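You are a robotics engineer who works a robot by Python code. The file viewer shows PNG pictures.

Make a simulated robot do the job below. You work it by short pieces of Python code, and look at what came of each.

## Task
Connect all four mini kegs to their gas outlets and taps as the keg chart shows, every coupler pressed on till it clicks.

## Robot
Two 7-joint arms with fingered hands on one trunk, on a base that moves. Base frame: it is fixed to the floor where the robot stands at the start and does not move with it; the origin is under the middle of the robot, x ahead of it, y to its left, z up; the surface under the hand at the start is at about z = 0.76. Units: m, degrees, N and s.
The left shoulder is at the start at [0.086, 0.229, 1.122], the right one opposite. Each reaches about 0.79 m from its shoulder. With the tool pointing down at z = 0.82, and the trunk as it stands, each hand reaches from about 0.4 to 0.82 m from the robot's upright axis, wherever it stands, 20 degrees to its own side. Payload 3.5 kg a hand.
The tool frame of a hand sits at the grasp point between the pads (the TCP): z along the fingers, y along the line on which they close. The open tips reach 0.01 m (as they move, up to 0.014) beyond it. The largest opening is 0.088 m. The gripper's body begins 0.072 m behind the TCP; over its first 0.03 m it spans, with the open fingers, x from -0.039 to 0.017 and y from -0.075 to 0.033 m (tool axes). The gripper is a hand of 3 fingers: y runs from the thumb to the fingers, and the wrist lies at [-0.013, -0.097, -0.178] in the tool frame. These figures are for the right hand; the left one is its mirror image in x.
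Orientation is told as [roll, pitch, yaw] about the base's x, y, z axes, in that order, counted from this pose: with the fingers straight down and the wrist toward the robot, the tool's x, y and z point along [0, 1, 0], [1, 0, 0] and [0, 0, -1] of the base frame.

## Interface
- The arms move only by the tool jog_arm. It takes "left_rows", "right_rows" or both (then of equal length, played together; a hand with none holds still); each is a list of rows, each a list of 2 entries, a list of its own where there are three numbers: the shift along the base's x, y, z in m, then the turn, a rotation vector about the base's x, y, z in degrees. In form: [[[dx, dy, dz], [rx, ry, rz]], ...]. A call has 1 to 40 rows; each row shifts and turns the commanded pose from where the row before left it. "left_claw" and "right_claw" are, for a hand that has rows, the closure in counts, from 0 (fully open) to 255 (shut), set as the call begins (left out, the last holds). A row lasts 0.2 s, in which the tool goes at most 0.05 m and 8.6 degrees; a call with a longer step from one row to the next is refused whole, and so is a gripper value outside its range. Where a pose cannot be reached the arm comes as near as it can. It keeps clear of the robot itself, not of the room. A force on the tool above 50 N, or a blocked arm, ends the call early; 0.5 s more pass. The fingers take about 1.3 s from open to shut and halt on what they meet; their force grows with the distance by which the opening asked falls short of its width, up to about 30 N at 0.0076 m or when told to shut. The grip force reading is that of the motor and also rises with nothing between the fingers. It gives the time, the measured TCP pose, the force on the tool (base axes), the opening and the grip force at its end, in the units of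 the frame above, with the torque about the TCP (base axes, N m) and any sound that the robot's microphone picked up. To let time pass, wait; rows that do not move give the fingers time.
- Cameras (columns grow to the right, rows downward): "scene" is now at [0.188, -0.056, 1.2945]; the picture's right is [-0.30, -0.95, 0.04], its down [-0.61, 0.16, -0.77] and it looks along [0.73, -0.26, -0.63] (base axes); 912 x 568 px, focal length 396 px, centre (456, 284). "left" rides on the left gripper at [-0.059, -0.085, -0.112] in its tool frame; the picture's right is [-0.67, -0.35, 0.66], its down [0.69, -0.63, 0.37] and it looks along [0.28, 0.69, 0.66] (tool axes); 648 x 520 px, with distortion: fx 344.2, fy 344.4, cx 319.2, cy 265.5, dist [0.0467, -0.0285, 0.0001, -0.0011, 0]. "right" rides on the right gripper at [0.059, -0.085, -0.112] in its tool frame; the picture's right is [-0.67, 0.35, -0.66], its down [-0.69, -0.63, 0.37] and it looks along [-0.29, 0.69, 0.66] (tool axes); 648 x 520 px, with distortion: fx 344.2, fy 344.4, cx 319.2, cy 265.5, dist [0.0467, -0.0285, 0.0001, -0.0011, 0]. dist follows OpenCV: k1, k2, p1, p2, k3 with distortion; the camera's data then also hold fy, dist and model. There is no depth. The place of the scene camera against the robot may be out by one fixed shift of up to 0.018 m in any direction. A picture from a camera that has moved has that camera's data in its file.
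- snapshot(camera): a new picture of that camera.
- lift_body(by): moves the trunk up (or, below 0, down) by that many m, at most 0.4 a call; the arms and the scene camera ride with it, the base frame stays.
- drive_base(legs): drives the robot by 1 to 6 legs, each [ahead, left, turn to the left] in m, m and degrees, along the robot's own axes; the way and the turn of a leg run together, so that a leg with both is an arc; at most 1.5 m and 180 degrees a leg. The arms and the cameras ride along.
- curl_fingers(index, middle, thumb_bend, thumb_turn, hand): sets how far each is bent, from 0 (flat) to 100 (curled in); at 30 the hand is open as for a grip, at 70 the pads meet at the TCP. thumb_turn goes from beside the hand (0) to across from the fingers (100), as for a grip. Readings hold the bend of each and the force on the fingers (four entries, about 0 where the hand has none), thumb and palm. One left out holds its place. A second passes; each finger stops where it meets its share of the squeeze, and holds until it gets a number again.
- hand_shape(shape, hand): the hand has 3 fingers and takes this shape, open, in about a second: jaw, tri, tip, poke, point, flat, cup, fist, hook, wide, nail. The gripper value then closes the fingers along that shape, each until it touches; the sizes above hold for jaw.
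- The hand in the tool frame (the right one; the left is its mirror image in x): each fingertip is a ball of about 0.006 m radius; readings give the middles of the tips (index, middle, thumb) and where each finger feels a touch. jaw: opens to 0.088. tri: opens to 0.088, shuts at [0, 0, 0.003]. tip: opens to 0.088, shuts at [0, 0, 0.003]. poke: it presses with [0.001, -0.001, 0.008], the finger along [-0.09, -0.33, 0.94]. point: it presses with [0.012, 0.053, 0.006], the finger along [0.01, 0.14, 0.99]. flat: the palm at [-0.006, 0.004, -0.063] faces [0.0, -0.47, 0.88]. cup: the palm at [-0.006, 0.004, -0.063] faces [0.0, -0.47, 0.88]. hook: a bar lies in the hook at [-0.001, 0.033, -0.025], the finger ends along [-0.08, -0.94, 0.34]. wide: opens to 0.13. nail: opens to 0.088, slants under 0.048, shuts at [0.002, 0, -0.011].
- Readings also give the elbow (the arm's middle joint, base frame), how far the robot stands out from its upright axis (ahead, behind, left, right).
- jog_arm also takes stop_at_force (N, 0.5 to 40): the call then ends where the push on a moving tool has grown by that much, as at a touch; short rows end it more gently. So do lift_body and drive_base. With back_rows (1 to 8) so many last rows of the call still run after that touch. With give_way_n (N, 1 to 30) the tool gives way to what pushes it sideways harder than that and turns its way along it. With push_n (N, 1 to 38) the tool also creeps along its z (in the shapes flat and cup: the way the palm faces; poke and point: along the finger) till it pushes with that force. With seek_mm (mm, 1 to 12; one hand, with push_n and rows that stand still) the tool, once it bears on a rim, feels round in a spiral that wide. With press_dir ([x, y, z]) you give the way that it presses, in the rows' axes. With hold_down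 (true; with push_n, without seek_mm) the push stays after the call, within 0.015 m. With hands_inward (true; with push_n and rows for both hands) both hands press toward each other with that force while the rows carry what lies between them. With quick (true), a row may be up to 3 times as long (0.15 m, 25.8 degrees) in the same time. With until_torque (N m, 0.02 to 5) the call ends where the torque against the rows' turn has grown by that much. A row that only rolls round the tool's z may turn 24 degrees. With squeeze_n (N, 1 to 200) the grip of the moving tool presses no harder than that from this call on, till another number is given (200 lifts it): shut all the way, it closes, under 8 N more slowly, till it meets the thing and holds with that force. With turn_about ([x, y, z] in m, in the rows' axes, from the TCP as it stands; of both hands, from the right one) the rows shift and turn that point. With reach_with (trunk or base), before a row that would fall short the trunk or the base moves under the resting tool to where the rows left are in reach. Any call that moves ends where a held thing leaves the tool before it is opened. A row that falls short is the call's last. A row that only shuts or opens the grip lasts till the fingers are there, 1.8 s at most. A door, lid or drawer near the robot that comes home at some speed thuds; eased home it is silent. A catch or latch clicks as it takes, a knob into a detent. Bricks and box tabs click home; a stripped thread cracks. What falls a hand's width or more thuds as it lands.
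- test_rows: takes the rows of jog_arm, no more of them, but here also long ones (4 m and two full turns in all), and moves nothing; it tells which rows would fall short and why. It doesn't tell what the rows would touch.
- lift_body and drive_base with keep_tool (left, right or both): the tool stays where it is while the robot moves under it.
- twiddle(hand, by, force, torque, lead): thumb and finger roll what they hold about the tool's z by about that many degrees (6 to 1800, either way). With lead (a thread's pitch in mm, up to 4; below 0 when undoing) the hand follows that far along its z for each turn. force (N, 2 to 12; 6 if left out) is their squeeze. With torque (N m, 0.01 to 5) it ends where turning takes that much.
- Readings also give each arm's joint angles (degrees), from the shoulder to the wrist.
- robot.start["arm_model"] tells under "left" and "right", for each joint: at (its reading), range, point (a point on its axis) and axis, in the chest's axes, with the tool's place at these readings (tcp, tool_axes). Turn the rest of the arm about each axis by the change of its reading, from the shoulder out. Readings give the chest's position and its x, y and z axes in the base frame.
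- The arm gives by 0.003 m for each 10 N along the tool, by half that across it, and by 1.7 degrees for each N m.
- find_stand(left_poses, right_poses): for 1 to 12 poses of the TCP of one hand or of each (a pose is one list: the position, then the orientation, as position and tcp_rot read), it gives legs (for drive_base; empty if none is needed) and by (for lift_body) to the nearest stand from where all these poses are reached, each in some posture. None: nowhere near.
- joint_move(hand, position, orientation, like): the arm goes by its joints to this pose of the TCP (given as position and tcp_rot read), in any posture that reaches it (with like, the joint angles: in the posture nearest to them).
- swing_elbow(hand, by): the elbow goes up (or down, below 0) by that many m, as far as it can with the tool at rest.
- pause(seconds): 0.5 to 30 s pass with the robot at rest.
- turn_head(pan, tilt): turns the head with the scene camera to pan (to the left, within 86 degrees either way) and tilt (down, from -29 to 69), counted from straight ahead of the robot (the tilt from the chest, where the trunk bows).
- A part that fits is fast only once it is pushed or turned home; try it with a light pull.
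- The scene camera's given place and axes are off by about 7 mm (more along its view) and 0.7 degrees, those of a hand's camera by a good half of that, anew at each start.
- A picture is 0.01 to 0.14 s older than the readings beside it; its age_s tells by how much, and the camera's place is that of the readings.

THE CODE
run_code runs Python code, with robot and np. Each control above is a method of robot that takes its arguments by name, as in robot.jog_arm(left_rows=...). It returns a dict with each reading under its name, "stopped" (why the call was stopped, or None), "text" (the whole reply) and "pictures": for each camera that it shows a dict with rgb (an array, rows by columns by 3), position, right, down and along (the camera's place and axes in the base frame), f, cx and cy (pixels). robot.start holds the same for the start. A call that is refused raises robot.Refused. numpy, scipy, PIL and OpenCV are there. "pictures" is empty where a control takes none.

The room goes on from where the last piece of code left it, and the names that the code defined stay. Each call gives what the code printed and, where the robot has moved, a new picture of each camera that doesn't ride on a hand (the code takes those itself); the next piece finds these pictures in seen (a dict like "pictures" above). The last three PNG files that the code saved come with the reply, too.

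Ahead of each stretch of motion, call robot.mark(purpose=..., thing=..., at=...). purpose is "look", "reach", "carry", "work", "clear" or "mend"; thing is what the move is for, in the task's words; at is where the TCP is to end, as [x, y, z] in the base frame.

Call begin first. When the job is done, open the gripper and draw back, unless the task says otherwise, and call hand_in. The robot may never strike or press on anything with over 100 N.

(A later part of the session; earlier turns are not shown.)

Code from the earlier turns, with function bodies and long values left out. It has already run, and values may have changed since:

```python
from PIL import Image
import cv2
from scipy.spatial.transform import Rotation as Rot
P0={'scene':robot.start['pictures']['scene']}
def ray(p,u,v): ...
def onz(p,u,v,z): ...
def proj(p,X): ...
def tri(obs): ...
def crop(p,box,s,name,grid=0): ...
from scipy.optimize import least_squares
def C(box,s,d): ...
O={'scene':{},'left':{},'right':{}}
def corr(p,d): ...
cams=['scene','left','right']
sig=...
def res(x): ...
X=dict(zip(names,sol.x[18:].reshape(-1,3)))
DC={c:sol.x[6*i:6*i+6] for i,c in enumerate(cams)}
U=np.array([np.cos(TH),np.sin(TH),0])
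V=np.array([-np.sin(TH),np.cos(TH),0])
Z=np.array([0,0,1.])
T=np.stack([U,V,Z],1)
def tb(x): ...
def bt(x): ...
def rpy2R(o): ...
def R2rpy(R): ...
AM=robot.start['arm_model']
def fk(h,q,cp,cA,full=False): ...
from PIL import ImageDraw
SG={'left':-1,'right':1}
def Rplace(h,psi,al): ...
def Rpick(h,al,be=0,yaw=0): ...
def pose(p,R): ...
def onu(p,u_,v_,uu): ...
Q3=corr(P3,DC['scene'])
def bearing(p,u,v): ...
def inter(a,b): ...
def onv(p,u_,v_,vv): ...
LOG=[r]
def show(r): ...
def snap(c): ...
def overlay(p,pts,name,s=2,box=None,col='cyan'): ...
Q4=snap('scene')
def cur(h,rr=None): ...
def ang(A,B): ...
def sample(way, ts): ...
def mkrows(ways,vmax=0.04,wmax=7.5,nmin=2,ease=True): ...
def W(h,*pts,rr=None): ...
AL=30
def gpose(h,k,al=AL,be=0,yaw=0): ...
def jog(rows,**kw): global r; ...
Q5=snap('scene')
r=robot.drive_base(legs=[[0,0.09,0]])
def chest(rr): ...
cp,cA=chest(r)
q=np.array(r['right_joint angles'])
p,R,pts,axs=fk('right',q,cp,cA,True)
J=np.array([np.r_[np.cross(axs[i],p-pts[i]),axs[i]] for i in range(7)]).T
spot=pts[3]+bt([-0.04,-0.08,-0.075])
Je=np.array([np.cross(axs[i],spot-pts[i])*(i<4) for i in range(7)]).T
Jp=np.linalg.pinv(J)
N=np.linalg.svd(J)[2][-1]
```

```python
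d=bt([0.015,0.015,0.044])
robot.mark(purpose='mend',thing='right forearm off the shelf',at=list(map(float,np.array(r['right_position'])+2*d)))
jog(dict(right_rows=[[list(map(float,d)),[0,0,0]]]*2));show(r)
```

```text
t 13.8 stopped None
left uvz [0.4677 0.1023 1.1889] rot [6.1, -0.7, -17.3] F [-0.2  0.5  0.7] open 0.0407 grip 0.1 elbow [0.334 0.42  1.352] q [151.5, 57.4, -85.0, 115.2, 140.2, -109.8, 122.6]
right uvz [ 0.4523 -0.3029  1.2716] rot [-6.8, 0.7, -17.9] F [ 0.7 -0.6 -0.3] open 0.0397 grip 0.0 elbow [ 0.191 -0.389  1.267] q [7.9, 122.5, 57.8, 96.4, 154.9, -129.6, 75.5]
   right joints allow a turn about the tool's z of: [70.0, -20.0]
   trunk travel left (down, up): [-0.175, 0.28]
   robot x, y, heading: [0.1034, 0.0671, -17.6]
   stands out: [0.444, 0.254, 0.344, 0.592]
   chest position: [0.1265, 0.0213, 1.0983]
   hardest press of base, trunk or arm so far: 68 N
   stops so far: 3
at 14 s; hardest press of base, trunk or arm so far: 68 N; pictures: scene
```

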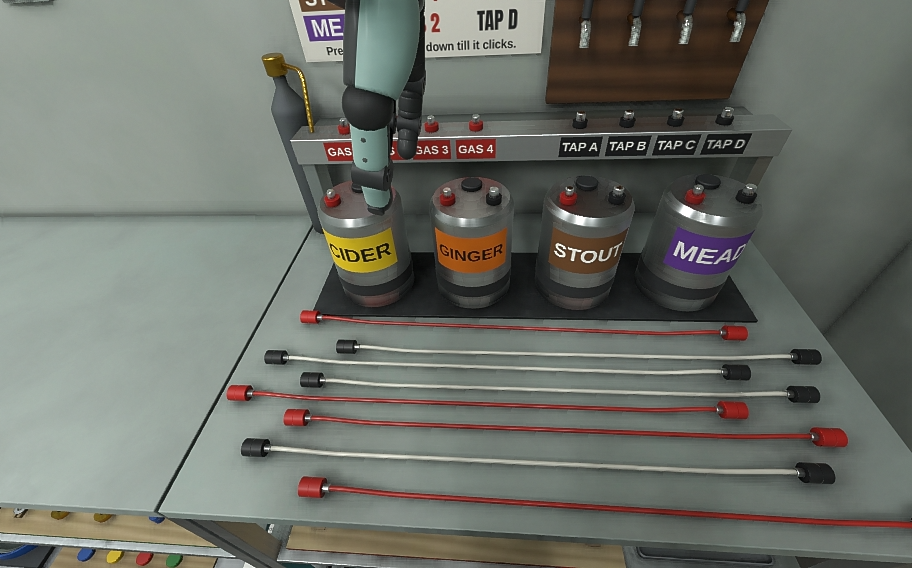

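```python
robot.mark(purpose='mend',thing='room for the right elbow',at=list(map(float,np.array(r['right_position'])+0.11*V)))
r=robot.drive_base(legs=[[0,0.11,0]]);LOG.append(r);show(r)
if not r['stopped']:
    robot.mark(purpose='look',thing='rack and bottles after the touch',at=list(map(float,r['right_position'])))
    r=robot.turn_head(pan=-80,tilt=25);LOG.append(r)
    Q5=snap('scene');overlay(Q5,[onz(Q3,*uv,1.096) for uv in ((708,270),(830,322),(640,235),(492,233),(628,295),(911,422))],'a.png')
```

```text
t 15.5 stopped None
left uvz [0.4674 0.211  1.1891] rot [6.2, -0.8, -17.3] F [-0.5 -0.4 -0.7] open 0.0407 grip 0.1 elbow [0.334 0.533 1.353] q [151.5, 57.2, -85.0, 115.1, 140.3, -109.8, 122.7]
right uvz [ 0.4521 -0.1932  1.2709] rot [-6.8, 0.7, -17.9] F [-0.2  0.2 -0.1] open 0.0397 grip 0.0 elbow [ 0.192 -0.277  1.264] q [7.9, 122.3, 57.8, 96.3, 154.8, -129.7, 75.4]
   trunk travel left (down, up): [-0.175, 0.28]
   robot x, y, heading: [0.1362, 0.1679, -17.7]
   stands out: [0.444, 0.255, 0.344, 0.592]
   chest position: [0.1602, 0.1273, 1.0986]
   hardest press of base, trunk or arm so far: 68 N
   stops so far: 3
at 18 s; hardest press of base, trunk or arm so far: 68 N; pictures: scene, a.png
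```

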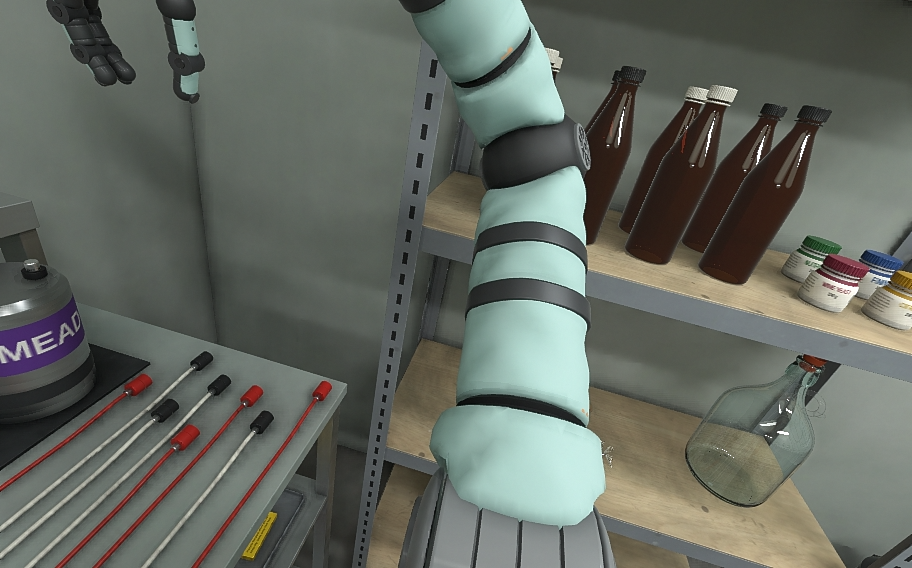

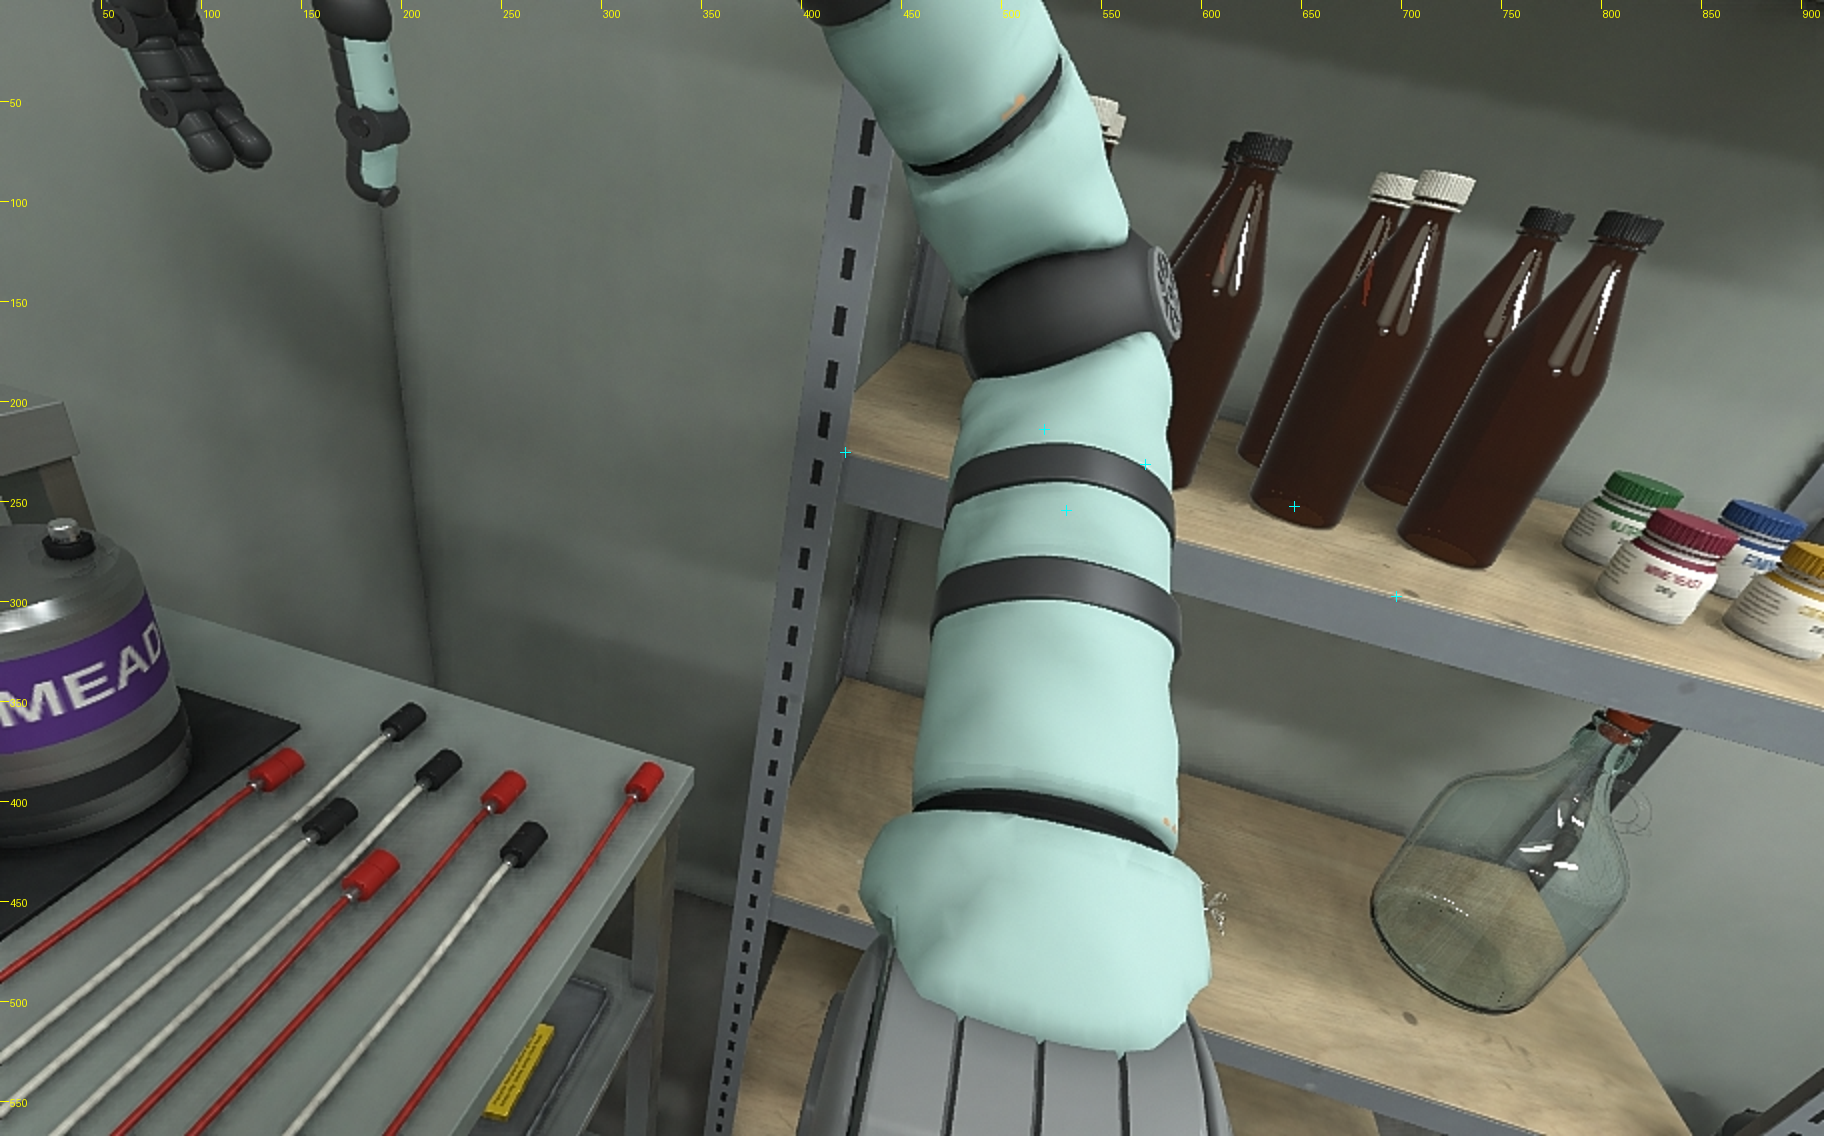

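```python
robot.mark(purpose='reach',thing='couplers of the first red line',at=list(map(float,X['L1'])))
r=robot.turn_head(pan=-14,tilt=30);LOG.append(r)
ways={}
for h,k in (('left','L1'),('right','R1')):
    p,R=gpose(h,k);ways[h]=W(h,(1,p+0.07*Z,R))
rows=mkrows(ways);print(len(rows['left_rows']))
for h in ways: rows[h+'_rows']+=[[[0,0,-0.035],[0,0,0]]]*2
a=robot.test_rows(**rows);print(a['text'])
```

```text
17
every row is in reach
left fingertips at the last pose, as now bent (base frame): [[0.53, 0.109, 0.767], [0.534, 0.121, 0.774], [0.481, 0.129, 0.77]]
right fingertips at the last pose, as now bent (base frame): [[0.309, -0.557, 0.765], [0.306, -0.568, 0.772], [0.258, -0.545, 0.768]]
at 19 s; hardest press of base, trunk or arm so far: 68 N; pictures: scene
```

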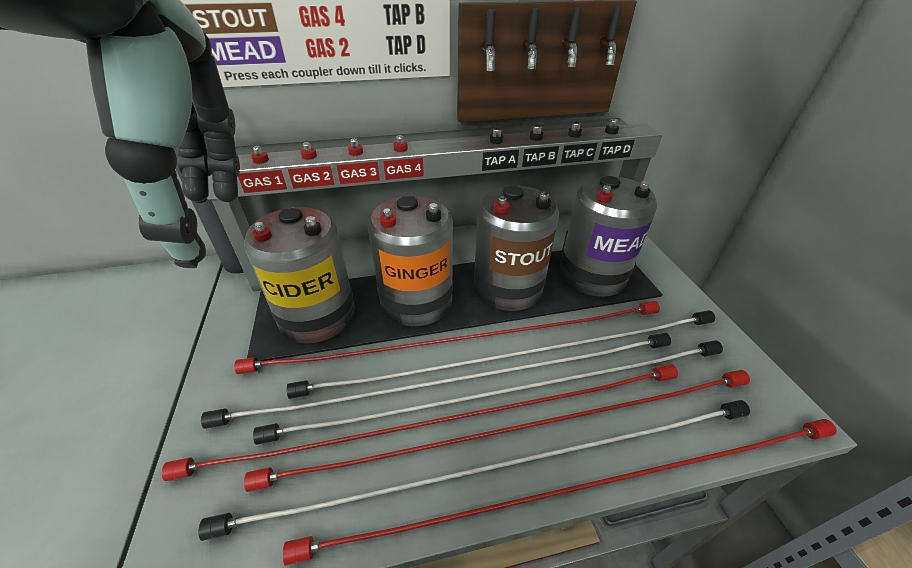

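```python
rows=mkrows(ways)
jog(rows);show(r)
for h,k in (('left','L1'),('right','R1')):
    print(h,np.round(cur(h)[0]-ways[h][-1][1],4),ang(cur(h)[1],ways[h][-1][2]))
    q=snap(h);globals()['H'+h]=q;overlay(q,[X[k] for k in X],h+'.png')
```

```text
t 23.7 stopped None
left uvz [0.4459 0.2683 0.8412] rot [30.0, 0.2, -17.8] F [ 0.1  0.1 -0.1] open 0.0408 grip 0.1 elbow [0.45  0.379 1.216] q [126.4, 21.0, -117.2, 131.1, 102.2, -104.1, 160.7]
right uvz [ 0.4386 -0.4393  0.8416] rot [-30.2, -0.3, -17.6] F [0.2 0.3 0.1] open 0.0397 grip 0.1 elbow [ 0.171 -0.188  0.825] q [10.9, 26.5, 55.3, 118.3, 59.9, -108.4, -12.4]
   left joints allow a turn about the tool's z of: [170.0, -10.0]
   right joints allow a turn about the tool's z of: [210.0, -250.0]
   trunk travel left (down, up): [-0.175, 0.28]
   robot x, y, heading: [0.1361, 0.1676, -17.7]
   stands out: [0.451, 0.255, 0.268, 0.66]
   chest position: [0.1604, 0.1256, 1.0962]
   hardest press of base, trunk or arm so far: 68 N
   stops so far: 3
left [ 0.0005  0.002  -0.0001] 0.22360677504513365
right [-0.0008 -0.0025  0.0004] 0.3740256085610237
at 24 s; hardest press of base, trunk or arm so far: 68 N; pictures: scene, left.png, right.png
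```

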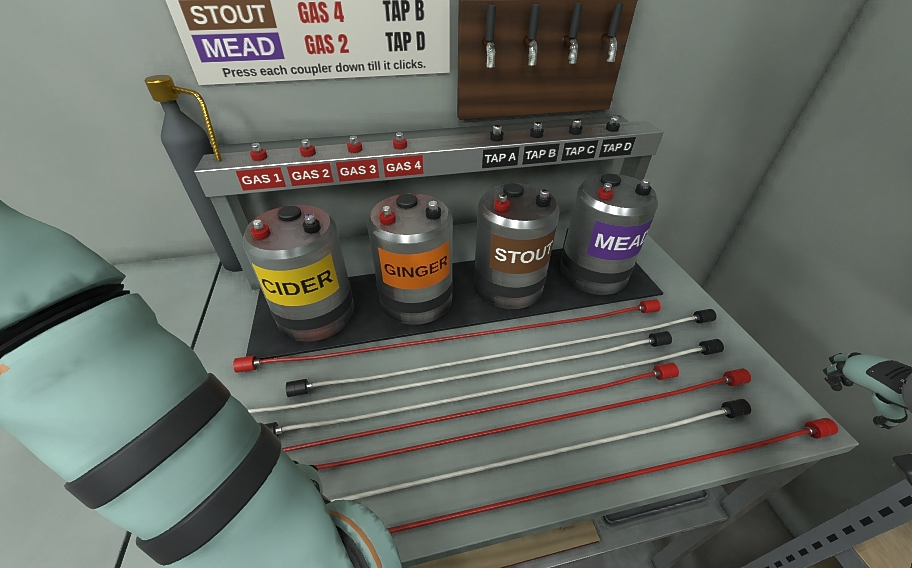

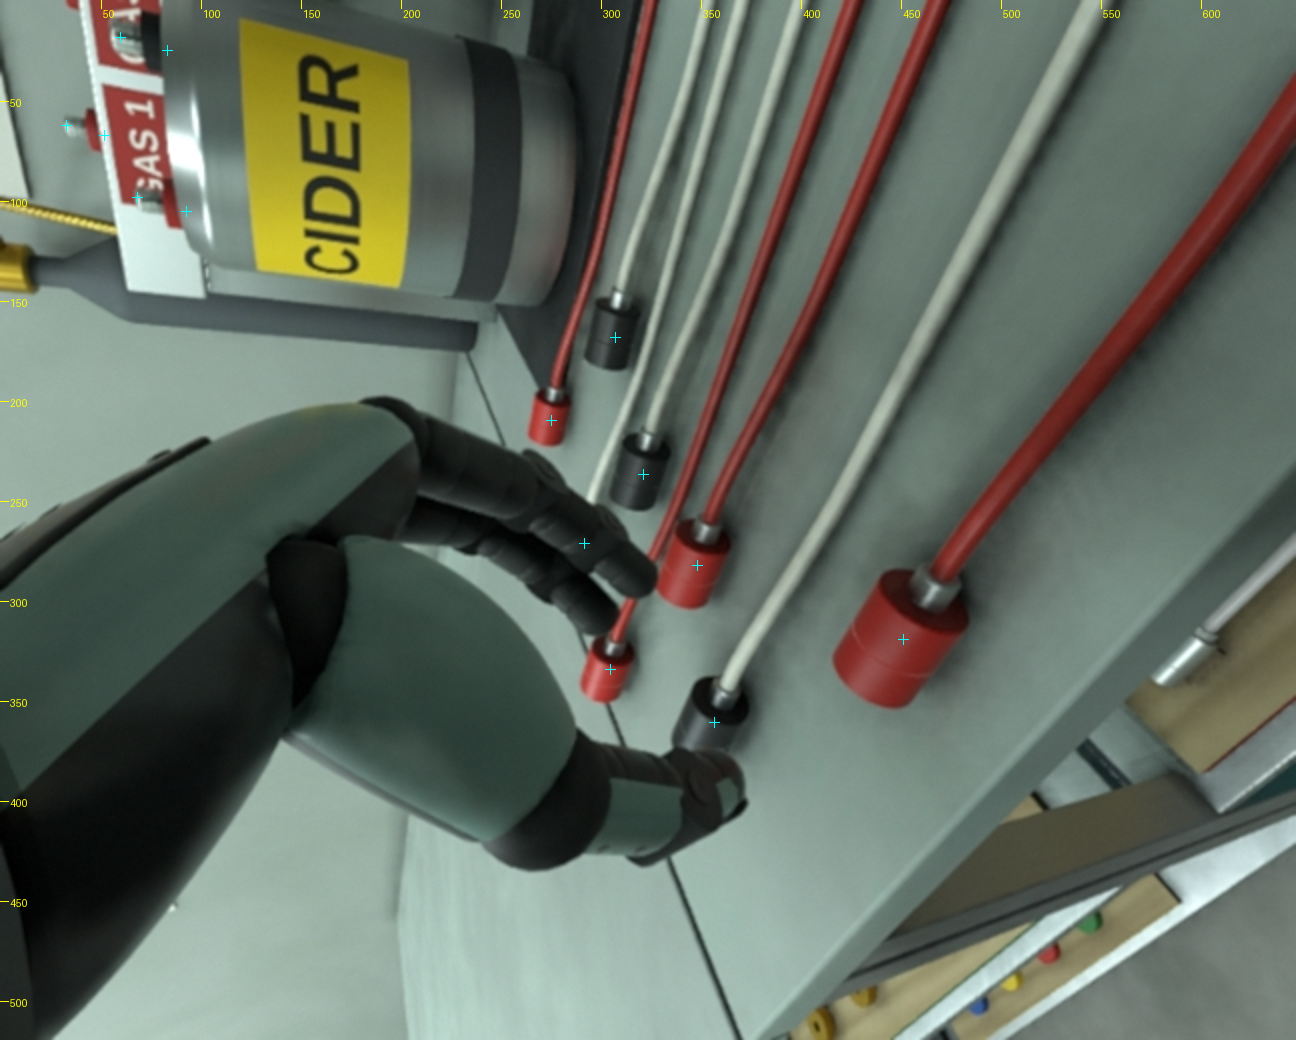

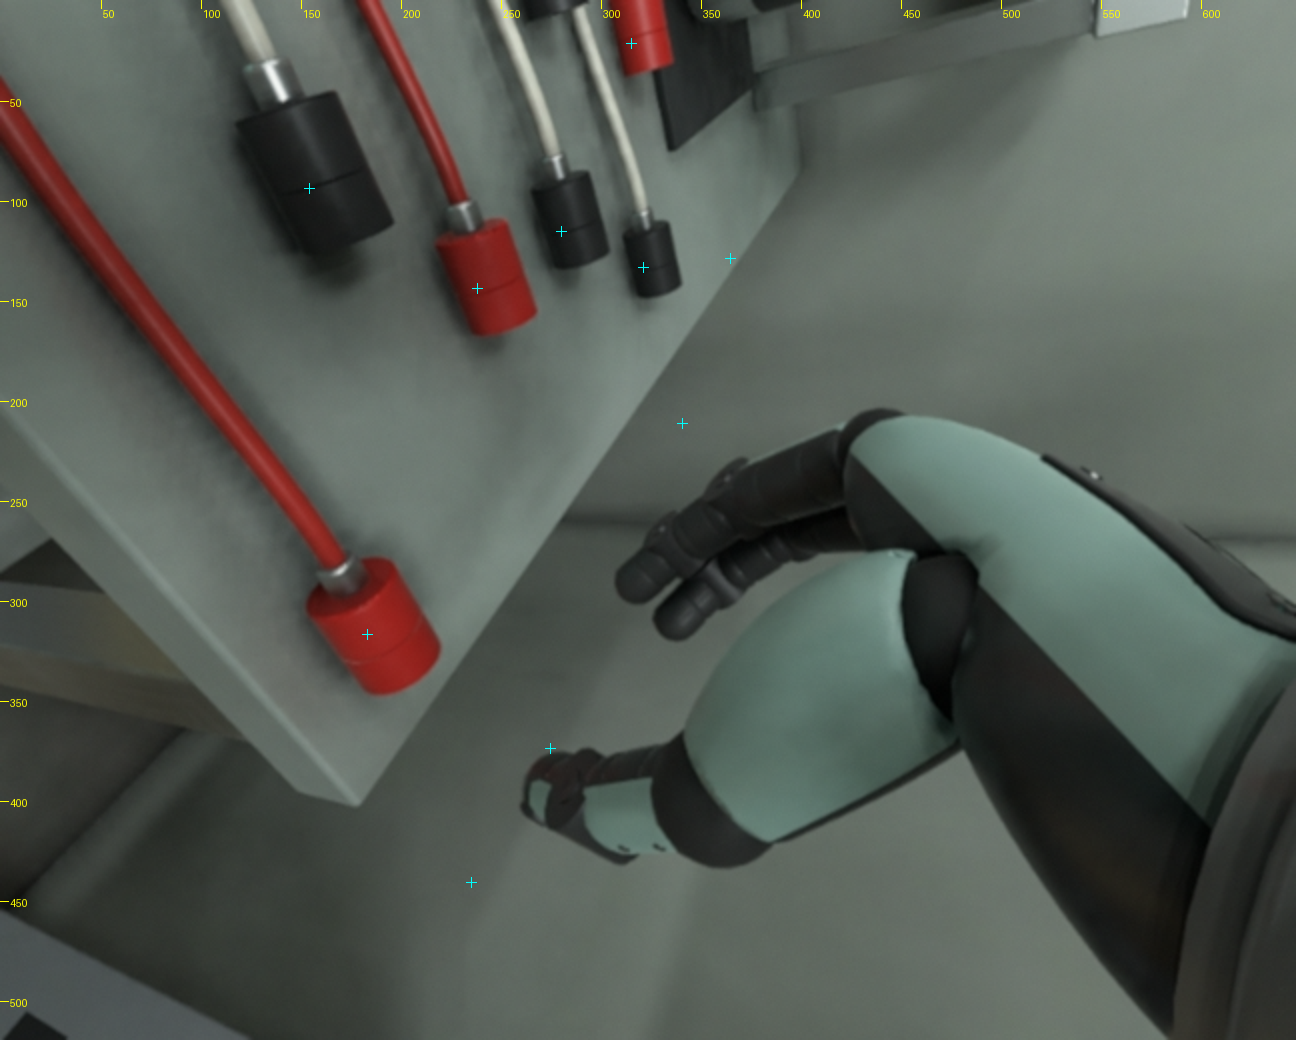

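```python
from scipy.ndimage import map_coordinates, gaussian_filter
def rims(c,a,Rr,L,n=48):
    a=a/np.linalg.norm(a);e1=np.cross(a,[0.3,0.5,0.81]);e1/=np.linalg.norm(e1);e2=np.cross(a,e1)
    t=np.linspace(0,2*np.pi,n,endpoint=False);ring=Rr*(np.outer(np.cos(t),e1)+np.outer(np.sin(t),e2))
    return c+a*L/2+ring,c-a*L/2+ring
def sil(p,c,a,Rr,L):
    uv=proj(p,np.vstack(rims(c,a,Rr,L))).astype(np.float32)
    return cv2.convexHull(uv)[:,0].astype(float)
def drawcyl(p,cyls,box,s,name,grid=20):
    im=crop(p,box,s,name,grid);d=ImageDraw.Draw(im)
    for c,a,Rr,L in cyls:
        for ring in rims(c,a,Rr,L):
            uv=(proj(p,ring)-box[:2]+.5)*s
            for x,y in uv: d.point((x,y),fill='cyan')
        h=(sil(p,c,a,Rr,L)-box[:2]+.5)*s;d.line([tuple(x) for x in np.vstack([h,h[:1]])],fill='yellow')
    im.save(name);return im
def sdist(poly,pts):
    P=poly.astype(np.float32).reshape(-1,1,2);return np.array([-cv2.pointPolygonTest(P,(float(x),float(y)),True) for x,y in pts])
def redmask(p):
    f=p['rgb'].astype(float);return (f[...,0]-f[...,1])/(f[...,0]+f[...,1]+10)
def edgepts(p,c,a,Rr,L,col,rng=7,n=70):
    poly=sil(p,c,a,Rr,L);cl=np.vstack([poly,poly[:1]]);s=np.r_[0,np.cumsum(np.linalg.norm(np.diff(cl,axis=0),axis=1))]
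    f=p['rgb'].astype(float)
    F=(f[...,0]-f[...,1]) if col=='red' else -f.mean(2)
    F=gaussian_filter(F,0.7);out=[];cen=poly.mean(0)
    for t in np.linspace(0,s[-1],n,endpoint=False):
        g=lambda t:np.array([np.interp(t%s[-1],s,cl[:,0]),np.interp(t%s[-1],s,cl[:,1])])
        x=g(t);tn=g(t+1.5)-g(t-1.5);nn=np.array([tn[1],-tn[0]])/np.linalg.norm(tn)
        if nn@(x-cen)<0: nn=-nn
        ds=np.arange(-rng,rng+.01,.25);pr=map_coordinates(F,[x[1]+ds*nn[1],x[0]+ds*nn[0]],order=1,mode='nearest')
        gr=-np.gradient(pr,ds);i=np.argmax(gr)
        if gr[i]>3.5 and 0<i<len(ds)-1: out.append(x+ds[i]*nn)
    return np.array(out)
CR_,CL_=0.0115,0.028
def fitlying(p,k,col,size=False):
    c=X[k].copy();sg=1 if k[0]=='L' else -1;x=np.array([0,0,0,CR_*1000,CL_*1000.])
    def mk(x): return (c+(x[0]*U+x[1]*V)/1000,sg*(V*np.cos(np.radians(x[2]))-U*np.sin(np.radians(x[2]))),x[3]/1000 if size else CR_,x[4]/1000 if size else CL_)
    for rng in (9,5,3):
        E=edgepts(p,*mk(x),col,rng)
        s=least_squares(lambda x:sdist(sil(p,*mk(x)),E),x,loss='cauchy',f_scale=0.5,diff_step=None,jac=lambda x:np.array([(sdist(sil(p,*mk(x+e*.05)),E)-sdist(sil(p,*mk(x-e*.05)),E))/.1 for e in np.eye(5)]).T);x=s.x
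    print(k,'du,dv mm, yaw, R, L',np.round(x,2),'n',len(E),'med',np.round(np.median(abs(s.fun)),2));return mk(x),x
cl,_=fitlying(Hleft,'L1','red',True);cr,_=fitlying(Hright,'R1','red',True)
fitlying(Hleft,'L3','red',True);fitlying(Hright,'R3','red',True);fitlying(Hright,'R2','black',True);fitlying(Hright,'R5','black',True)
def side(ims,name):
    im=Image.new('RGB',(sum(i.width for i in ims),max(i.height for i in ims)));x=0
    for i in ims: im.paste(i,(x,0));x+=i.width
    im.save(name)
side([drawcyl(Hleft,[cl],(400,260,510,370),7,'/tmp/t.png'),drawcyl(Hright,[cr],(130,255,240,365),7,'/tmp/t.png')],'a.png')
```

```text
L1 du,dv mm, yaw, R, L [ 1.55  1.43 -0.98 11.51 28.22] n 61 med 0.14
R1 du,dv mm, yaw, R, L [ 3.53 -0.57 -0.32 11.57 28.61] n 63 med 0.17
L3 du,dv mm, yaw, R, L [ 3.13  2.03 -1.87 11.1  28.91] n 58 med 0.21
R3 du,dv mm, yaw, R, L [ 7.34 -0.67  0.06 11.57 26.16] n 68 med 0.23
R2 du,dv mm, yaw, R, L [ 2.11  2.04  0.22 13.47 28.27] n 58 med 0.23
R5 du,dv mm, yaw, R, L [ 6.22  1.   -0.84 13.14 26.8 ] n 65 med 0.26
at 24 s; hardest press of base, trunk or arm so far: 68 N; pictures: t.png, a.png
```

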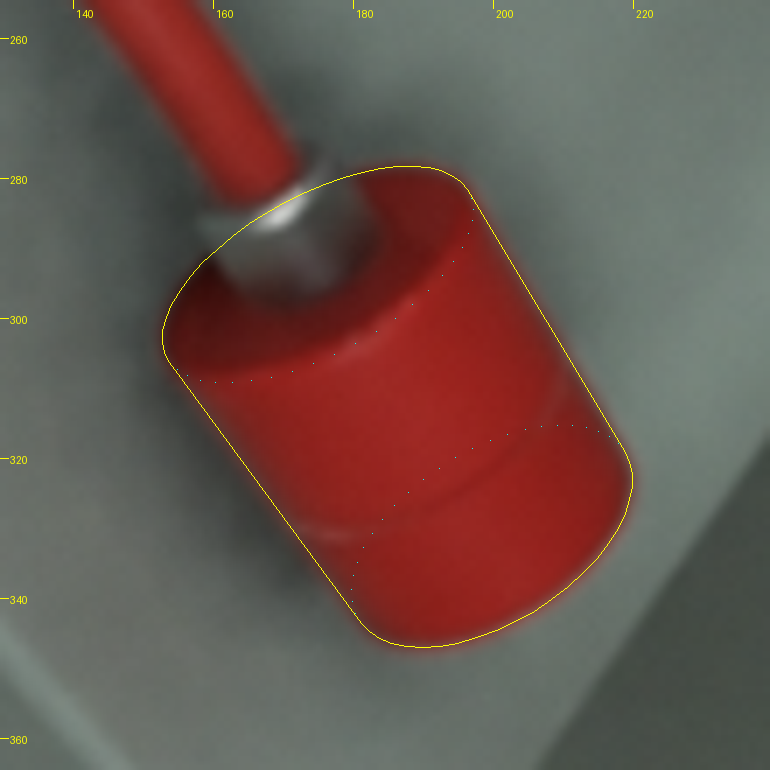

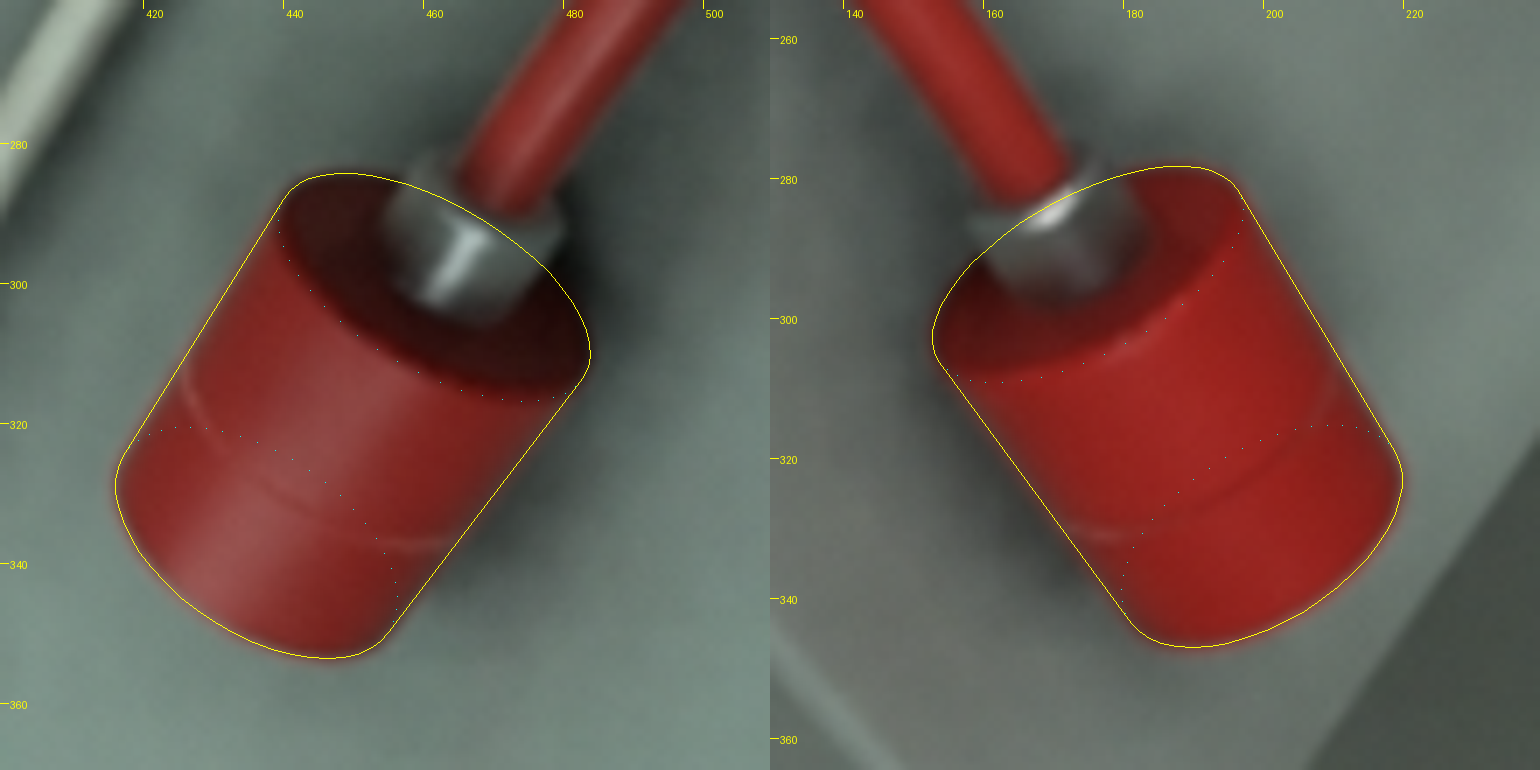

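```python
def raw(c): return robot.snapshot(camera=c)['pictures'][c]
VIEWS=[(c,P0[c],dict(O[c])) for c in cams]
def centre_obs(p,k,col):
    m,x=fitlying(p,k,col,True);return tuple(proj(p,m[0])[0])
pl,pr,ps=raw('left'),raw('right'),raw('scene')
ql,qr=corr(pl,DC['left']),corr(pr,DC['right'])
ol={k:centre_obs(ql,k,c) for k,c in (('L1','red'),('L3','red'),('L8','red'),('L7','black'),('L5','black'))}
orr={k:centre_obs(qr,k,c) for k,c in (('R1','red'),('R3','red'),('R2','black'),('R5','black'),('R7','black'))}
VIEWS+=[('left',pl,ol),('right',pr,orr)]
def blob(p,w,col,rad):
    u,v=proj(p,w)[0];f=p['rgb'].astype(float);yy,xx=np.mgrid[:f.shape[0],:f.shape[1]]
    m=(f[...,0]-f[...,1]>25) if col=='red' else (f.mean(2)<60)
    m=cv2.morphologyEx(m.astype(np.uint8),cv2.MORPH_OPEN,np.ones((6,6),np.uint8))
    m=(m>0)&(np.hypot(xx-u,yy-v)<rad);ys,xs=np.nonzero(m)
    h=cv2.convexHull(np.stack([xs,ys],1).astype(np.float32));M=cv2.moments(h);return (M['m10']/M['m00'],M['m01']/M['m00'])
COL={1:'red',2:'black',3:'red',4:'red',5:'black',6:'black',7:'black',8:'red'}
P4=dict(Q4);P4=corr(Q4,-DC['scene'])
o4={k:blob(Q4,X[k],COL[int(k[1])],17) for k in X if k[0] in 'LR' and k not in('R1','L1')}
VIEWS.append(('scene',P4,o4))
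def BA():
    global DC,X
    names=[k for k in X if sum(k in v[2] for v in VIEWS)>=2];nv=len(VIEWS)
    def res(x):
        out=[];Xs=dict(zip(names,x[18+6*nv:].reshape(-1,3)))
        for i,c in enumerate(cams): out+=list(x[6*i:6*i+6]/sig[c])
        for j,(c,p,o) in enumerate(VIEWS):
            i=cams.index(c);e=x[18+6*j:24+6*j];q=corr(p,x[6*i:6*i+6]+e);out+=list(e/np.array([.0006]*3+[.0015]*3))
            ks=[k for k in o if k in Xs];out+=list(((proj(q,np.array([Xs[k] for k in ks]))-np.array([o[k] for k in ks]))/0.6).ravel())
        zs=np.array([Xs[k][2] for k in names if k[0] in 'LR' and k[1].isdigit()]);out+=list((zs-zs.mean())/0.0003)
        for grp in (['G1c','G2c','G3c','G4c','TAc','TBc','TCc'],['CRc','CBc','GRc','GBc','SRc','SBc','MRc','MBc']):
            zs=np.array([Xs[k][2] for k in grp]);out+=list((zs-zs.mean())/0.0005)
        return np.array(out)
    s=least_squares(res,np.r_[np.concatenate([DC[c] for c in cams]),np.zeros(6*nv),np.array([X[k] for k in names]).ravel()],loss='soft_l1')
    print('rms',np.sqrt(np.mean(s.fun**2)));print(np.round(s.x[:18].reshape(3,6),4))
    DC={c:s.x[6*i:6*i+6] for i,c in enumerate(cams)}
    for k,w in zip(names,s.x[18+6*nv:].reshape(-1,3)):
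        if k[-1]=='c' or k[1].isdigit() and k[0] in 'LR': print(k,np.round(tb(w),4),np.round(tb(w-X[k])*1000,1))
        X[k]=w
BA()
```

```text
L1 du,dv mm, yaw, R, L [ 1.58  1.44 -0.93 11.54 28.18] n 61 med 0.14
L3 du,dv mm, yaw, R, L [ 3.05  2.08 -1.62 11.16 28.63] n 58 med 0.22
L8 du,dv mm, yaw, R, L [ 6.25  1.51 -4.96 10.96 27.76] n 62 med 0.19
L7 du,dv mm, yaw, R, L [ 7.71  1.51 -1.65 17.63 21.92] n 60 med 0.37
L5 du,dv mm, yaw, R, L [ 7.37  3.46 -2.75 13.34 24.67] n 66 med 0.53
R1 du,dv mm, yaw, R, L [ 3.56 -0.57 -0.34 11.57 28.53] n 63 med 0.07
R3 du,dv mm, yaw, R, L [ 7.37 -0.65  0.22 11.54 26.21] n 65 med 0.2
R2 du,dv mm, yaw, R, L [ 2.07  2.03  0.27 13.5  28.25] n 53 med 0.23
R5 du,dv mm, yaw, R, L [ 6.06  1.14 -0.81 13.2  26.89] n 65 med 0.28
R7 du,dv mm, yaw, R, L [12.45 -0.46  0.74 11.77 28.64] n 63 med 0.14
Traceback (most recent call last):
  File "code25", line 19, in <module>
    o4={k:blob(Q4,X[k],COL[int(k[1])],17) for k in X if k[0] in 'LR' and k not in('R1','L1')}
          ~~~~^^^^^^^^^^^^^^^^^^^^^^^^^^^
  File "code25", line 16, in blob
    h=cv2.convexHull(np.stack([xs,ys],1).astype(np.float32));M=cv2.moments(h);return (M['m10']/M['m00'],M['m01']/M['m00'])
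                                                                                      ~~~~~~~~^~~~~~~~~
ZeroDivisionError: float division by zero
at 24 s; hardest press of base, trunk or arm so far: 68 N; pictures: none, as the robot has not moved
```

```python
for k in ('L7','L5'): ol.pop(k)
for k in ('R2','R5'): orr.pop(k)
P4=corr(Q4,-DC['scene'])
o4={k:blob(Q4,X[k],'red',19) for k in ('L1','L3','L4','L8','R3','R4','R8')}
o4.update({k:(x/2-.5,y/2-.5) for k,(x,y) in dict(L2=(469,920),L5=(584,777),L6=(509,734),L7=(655,707),R2=(1576,922),R5=(1550,770),R6=(1423,733),R7=(1553,697),G1c=(641,267),G2c=(728,263),G3c=(816,260),G4c=(905,258),TAc=(1110,250),TBc=(1202,247),TCc=(1294,244),TDc=(1387,241),CRc=(618,411),CBc=(709,408),GRc=(851,405),GBc=(944,403),SRc=(1090,399),SBc=(1186,397),MRc=(1335,393),MBc=(1431,390)).items()})
VIEWS.append(('scene',P4,o4))
def BA():
    global DC,X
    names=[k for k in X if sum(k in v[2] for v in VIEWS)>=2];nv=len(VIEWS)
    def res(x):
        out=[];Xs=dict(zip(names,x[18+6*nv:].reshape(-1,3)))
        for i,c in enumerate(cams): out+=list(x[6*i:6*i+6]/sig[c])
        for j,(c,p,o) in enumerate(VIEWS):
            i=cams.index(c);e=x[18+6*j:24+6*j];q=corr(p,x[6*i:6*i+6]+e);out+=list(e/np.array([.0006]*3+[.0015]*3))
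            ks=[k for k in o if k in Xs];out+=list(((proj(q,np.array([Xs[k] for k in ks]))-np.array([o[k] for k in ks]))/0.6).ravel())
        zs=np.array([Xs[k][2] for k in names if k[0] in 'LR' and k[1].isdigit()]);out+=list((zs-zs.mean())/0.0003)
        for grp in (['G1c','G2c','G3c','G4c','TAc','TBc','TCc','TDc'],['CRc','CBc','GRc','GBc','SRc','SBc','MRc','MBc']):
            zs=np.array([Xs[k][2] for k in grp]);out+=list((zs-zs.mean())/0.0005)
        return np.array(out)
    s=least_squares(res,np.r_[np.concatenate([DC[c] for c in cams]),np.zeros(6*nv),np.array([X[k] for k in names]).ravel()],loss='soft_l1')
    print('rms',np.sqrt(np.mean(s.fun**2)));print(np.round(s.x[:18].reshape(3,6),4))
    DC={c:s.x[6*i:6*i+6] for i,c in enumerate(cams)}
    for k,w in zip(names,s.x[18+6*nv:].reshape(-1,3)):
        if k[-1]=='c' or k[1].isdigit() and k[0] in 'LR': print(k,np.round(tb(w),4),np.round(tb(w-X[k])*1000,1))
        X[k]=w
BA()
Hleft,Hright=corr(pl,DC['left']),corr(pr,DC['right'])
cl,_=fitlying(Hleft,'L1','red',True);cr,_=fitlying(Hright,'R1','red',True)
```

```text
rms 0.4501299605706487
[[ 0.0083  0.0049 -0.0055  0.0041 -0.0178 -0.004 ]
 [ 0.0011 -0.0004  0.0021  0.0043 -0.0011  0.002 ]
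 [-0.0001 -0.0006 -0.001   0.0009 -0.0026 -0.0033]]
G1c [0.9407 0.3    1.016 ] [-5.8 -2.2  2.8]
G2c [0.943  0.2255 1.016 ] [-5.5 -1.3  2.9]
G3c [0.9419 0.1504 1.0161] [-4.7 -0.5  2.9]
G4c [0.9422 0.0753 1.016 ] [-4.9 -0.   2.8]
TAc [ 0.9432 -0.0954  1.0161] [-4.1  1.3  2.7]
TBc [ 0.9438 -0.1706  1.0161] [-4.7  1.7  2.8]
TCc [ 0.9436 -0.2456  1.0161] [-4.1  2.5  2.8]
CRc [0.8025 0.296  0.9614] [-4.2 -2.3  3.2]
CBc [0.8036 0.2253 0.9613] [-4.  -1.7  3.3]
GRc [0.8023 0.1154 0.9614] [-3.6 -0.5  3.2]
GBc [0.8019 0.0448 0.9614] [-3.3 -0.   3.1]
SRc [ 0.8022 -0.0651  0.9614] [-3.   0.8  3.1]
SBc [ 0.8026 -0.136   0.9614] [-3.2  1.3  3.1]
MRc [ 0.8024 -0.2456  0.9614] [-2.8  2.2  3.1]
MBc [ 0.8034 -0.3158  0.9614] [-2.7  2.9  3.1]
L1 [0.4451 0.2672 0.7731] [-1.  -2.1  4.3]
L2 [0.4913 0.3613 0.7731] [-1.  -3.1  4.4]
L3 [0.5351 0.3207 0.7731] [-2.3 -2.5  4.4]
L4 [0.5707 0.4227 0.7731] [-2.5 -3.   4.4]
L5 [0.5975 0.3189 0.7731] [-1.7 -2.5  4.3]
L6 [0.6368 0.392  0.7731] [-2.5 -3.2  4.4]
L7 [0.6613 0.2815 0.7731] [-2.3 -2.2  4.4]
L8 [0.723  0.3647 0.7731] [-3.8 -2.9  4.4]
R2 [ 0.4914 -0.341   0.7731] [0.5 2.6 4.4]
R3 [ 0.5366 -0.3831  0.7731] [-0.4  1.9  4.5]
R4 [ 0.5699 -0.2811  0.7731] [-1.1  1.5  4.4]
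R5 [ 0.5983 -0.3838  0.7731] [-0.2  3.2  4.4]
R6 [ 0.6313 -0.3098  0.773 ] [-1.1  2.9  4.6]
R7 [ 0.6622 -0.4204  0.7731] [-0.6  3.8  4.5]
R8 [ 0.7043 -0.3387  0.7731] [-2.4  2.1  4.4]
R1 [ 0.439  -0.4359  0.7731] [0.3 3.8 4.4]
TDc [ 0.943  -0.3205  1.016 ] [-2.9  3.   2.7]
L1 du,dv mm, yaw, R, L [-0.05 -0.06 -0.74 11.17 27.28] n 61 med 0.19
R1 du,dv mm, yaw, R, L [ 0.19  0.17 -0.14 11.09 27.43] n 63 med 0.04
at 24 s; hardest press of base, trunk or arm so far: 68 N; pictures: none, as the robot has not moved
```

```python
CR_,CL_=0.0111,0.0273
def rowsto(h,poses,rr=None):
    p,R=cur(h,rr);out=[]
    for p2,R2 in poses:
        out.append([list(map(float,p2-p)),list(map(float,np.degrees(Rot.from_matrix(R2@R.T).as_rotvec())))]);p,R=p2,R2
    return out
seq={}
for h,k,vv in (('left','L1',0.27),('right','R1',-0.2)):
    p,R=gpose(h,k)
    seq[h]=[(p,R),(p+0.12*Z+SG[h]*0.03*V,R),(bt([0.58,vv,1.1]),Rplace(h,35,AL)),(bt([0.70,vv,1.1]),Rplace(h,35,AL))]
print(robot.test_rows(left_rows=rowsto('left',seq['left']),right_rows=rowsto('right',seq['right']))['text'])
def ik(h,p,R,q0,cp,cA,w0=0.0,qn=None,it=60):
    q=np.array(q0,float);lo,hi=np.array(AM[h]['range']).T
    for _ in range(it):
        pp,RR,pts,axs=fk(h,q,cp,cA,True)
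        e=np.r_[p-pp,0.2*Rot.from_matrix(R@RR.T).as_rotvec()]
        J=np.array([np.r_[np.cross(axs[i],pp-pts[i]),0.2*axs[i]] for i in range(7)]).T
        Jp=J.T@np.linalg.inv(J@J.T+1e-5*np.eye(6));dq=Jp@e
        if qn is not None: dq+=(np.eye(7)-Jp@J)@np.radians(qn-q)*w0
        dq*=min(1,0.3/ (np.abs(dq).max()+1e-9));q=np.clip(q+np.degrees(dq),lo,hi)
        if np.linalg.norm(e)<1e-4 and qn is None: break
    return q,np.linalg.norm(e),pts
cp,cA=chest(r)
for h in ('left','right'):
    off=cur(h)[0]-fk(h,r[h+'_joint angles'],cp,cA)[0];print(h,'off',np.round(tb(off),4))
    for q0 in (r[h+'_joint angles'],):
        q=q0;pp,RR=cur(h)
        for p2,R2 in seq[h]:
            P,Rs=sample([(0,pp,RR),(1,p2,R2)],np.linspace(0,1,8))
            for a_,b_ in zip(P,Rs.as_matrix()): q,e,pts=ik(h,a_-off,b_,q,cp,cA)
            print(np.round(q),round(e,4),np.round(tb(pts[3]),2));pp,RR=p2,R2
```

```text
left hand would fall short: row 3, 4 (row 3: joint 1, 7 at its end (1 is at the shoulder); short by 0.144 m and 60.0 degrees; another posture of the arm reaches the last pose; with reach_with the robot looks for a place from which the rows are in reach)
left fingertips at the last pose, as now bent (base frame): [[0.773, 0.056, 1.103], [0.768, 0.062, 1.091], [0.729, 0.027, 1.099]]
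right fingertips at the last pose, as now bent (base frame): [[0.618, -0.426, 1.102], [0.611, -0.428, 1.09], [0.6, -0.376, 1.097]]
left off [-0.0089 -0.0131  0.0069]
[ 118.   12. -123.  123.   97. -105.  166.] 0.0 [0.48 0.33 1.15]
[ 135.   21. -110.  129.  114. -106.  155.] 0.0 [0.45 0.35 1.26]
[ 106.   65.  -69.  141.   89. -129.  172.] 0.1631 [0.43 0.59 1.19]
[  70.   30.  -24.  115.   53. -129.  165.] 0.0 [0.46 0.5  0.98]
right off [-0.0094 -0.0139 -0.004 ]
[  8.  19.  53. 114.  51. -94. -22.] 0.0 [ 0.17 -0.17  0.8 ]
[  15.   30.   55.  127.   71. -128.    5.] 0.0 [ 0.21 -0.22  0.83]
[  39.   45.   33.  134.   86. -130.  134.] 0.0 [ 0.33 -0.25  0.91]
[  52.   38.   22.  111.   62. -112.  114.] 0.0 [ 0.39 -0.21  0.93]
at 24 s; hardest press of base, trunk or arm so far: 68 N; pictures: scene
```

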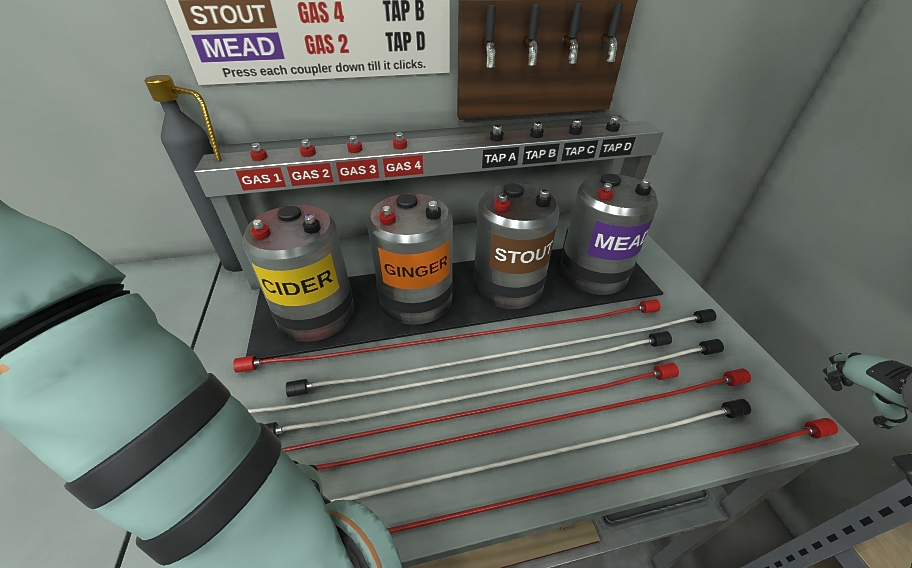

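```python
def chestc(rr):
    # chest pose re-fitted so the model meets both measured tools
    cp,cA=chest(rr)
    def f(x):
        A=Rot.from_rotvec(x[3:]).as_matrix()@cA;o=[]
        for h in ('left','right'):
            p,R=fk(h,rr[h+'_joint angles'],cp+x[:3],A);o+=list(p-cur(h,rr)[0])+list(0.3*Rot.from_matrix(R@cur(h,rr)[1].T).as_rotvec())
        return o
    s=least_squares(f,np.zeros(6));return cp+s.x[:3],Rot.from_rotvec(s.x[3:]).as_matrix()@cA
cp,cA=chestc(r);print(tb(cp))
def selfmotion(h,p,R,q0,cp,cA,step=6,n=60):
    lo,hi=np.array(AM[h]['range']).T;res={}
    for sg in (1,-1):
        q,e,pts=ik(h,p,R,q0,cp,cA);prev=None;L=[]
        for i in range(n):
            pp,RR,pts,axs=fk(h,q,cp,cA,True)
            J=np.array([np.r_[np.cross(axs[i],pp-pts[i]),0.2*axs[i]] for i in range(7)]).T
            N=np.linalg.svd(J)[2][-1]
            N=N*sg if prev is None else N*np.sign(N@prev);prev=N
            q,e,pts=ik(h,p,R,q+N*step,cp,cA)
            if e>1e-3 or np.any(q<=lo+.01) or np.any(q>=hi-.01): break
            L.append((q,pts))
        res[sg]=L
    return res[-1][::-1]+res[1]
for q,pts in selfmotion('left',*cur('left'),r['left_joint angles'],cp,cA,step=12,n=30): print(np.round(q),np.round(tb(pts[3]),3))
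```

```text
[0.10216546 0.1509122  1.09700896]
[ 169.  -16. -139.  129.   92.  -32.  152.] [0.267 0.15  1.274]
[ 164.  -11. -138.  129.   93.  -41.  152.] [0.296 0.17  1.283]
[ 159.   -5. -136.  130.   94.  -50.  153.] [0.326 0.192 1.288]
[ 153.   -0. -134.  130.   95.  -59.  154.] [0.353 0.216 1.288]
[ 148.    5. -131.  130.   96.  -68.  155.] [0.38  0.242 1.283]
[ 143.   10. -128.  130.   97.  -77.  156.] [0.403 0.267 1.273]
[ 137.   14. -125.  131.   99.  -86.  158.] [0.424 0.293 1.26 ]
[ 132.   18. -121.  131.  100.  -95.  159.] [0.442 0.318 1.243]
[ 121.   24. -113.  131.  104. -113.  163.] [0.467 0.362 1.2  ]
[ 115.   26. -109.  131.  107. -122.  165.] [0.474 0.382 1.177]
[ 110.   28. -105.  131.  110. -131.  168.] [0.478 0.398 1.153]
[ 105.   29. -101.  132.  113. -140.  171.] [0.48  0.412 1.13 ]
at 24 s; hardest press of base, trunk or arm so far: 68 N; pictures: none, as the robot has not moved
```

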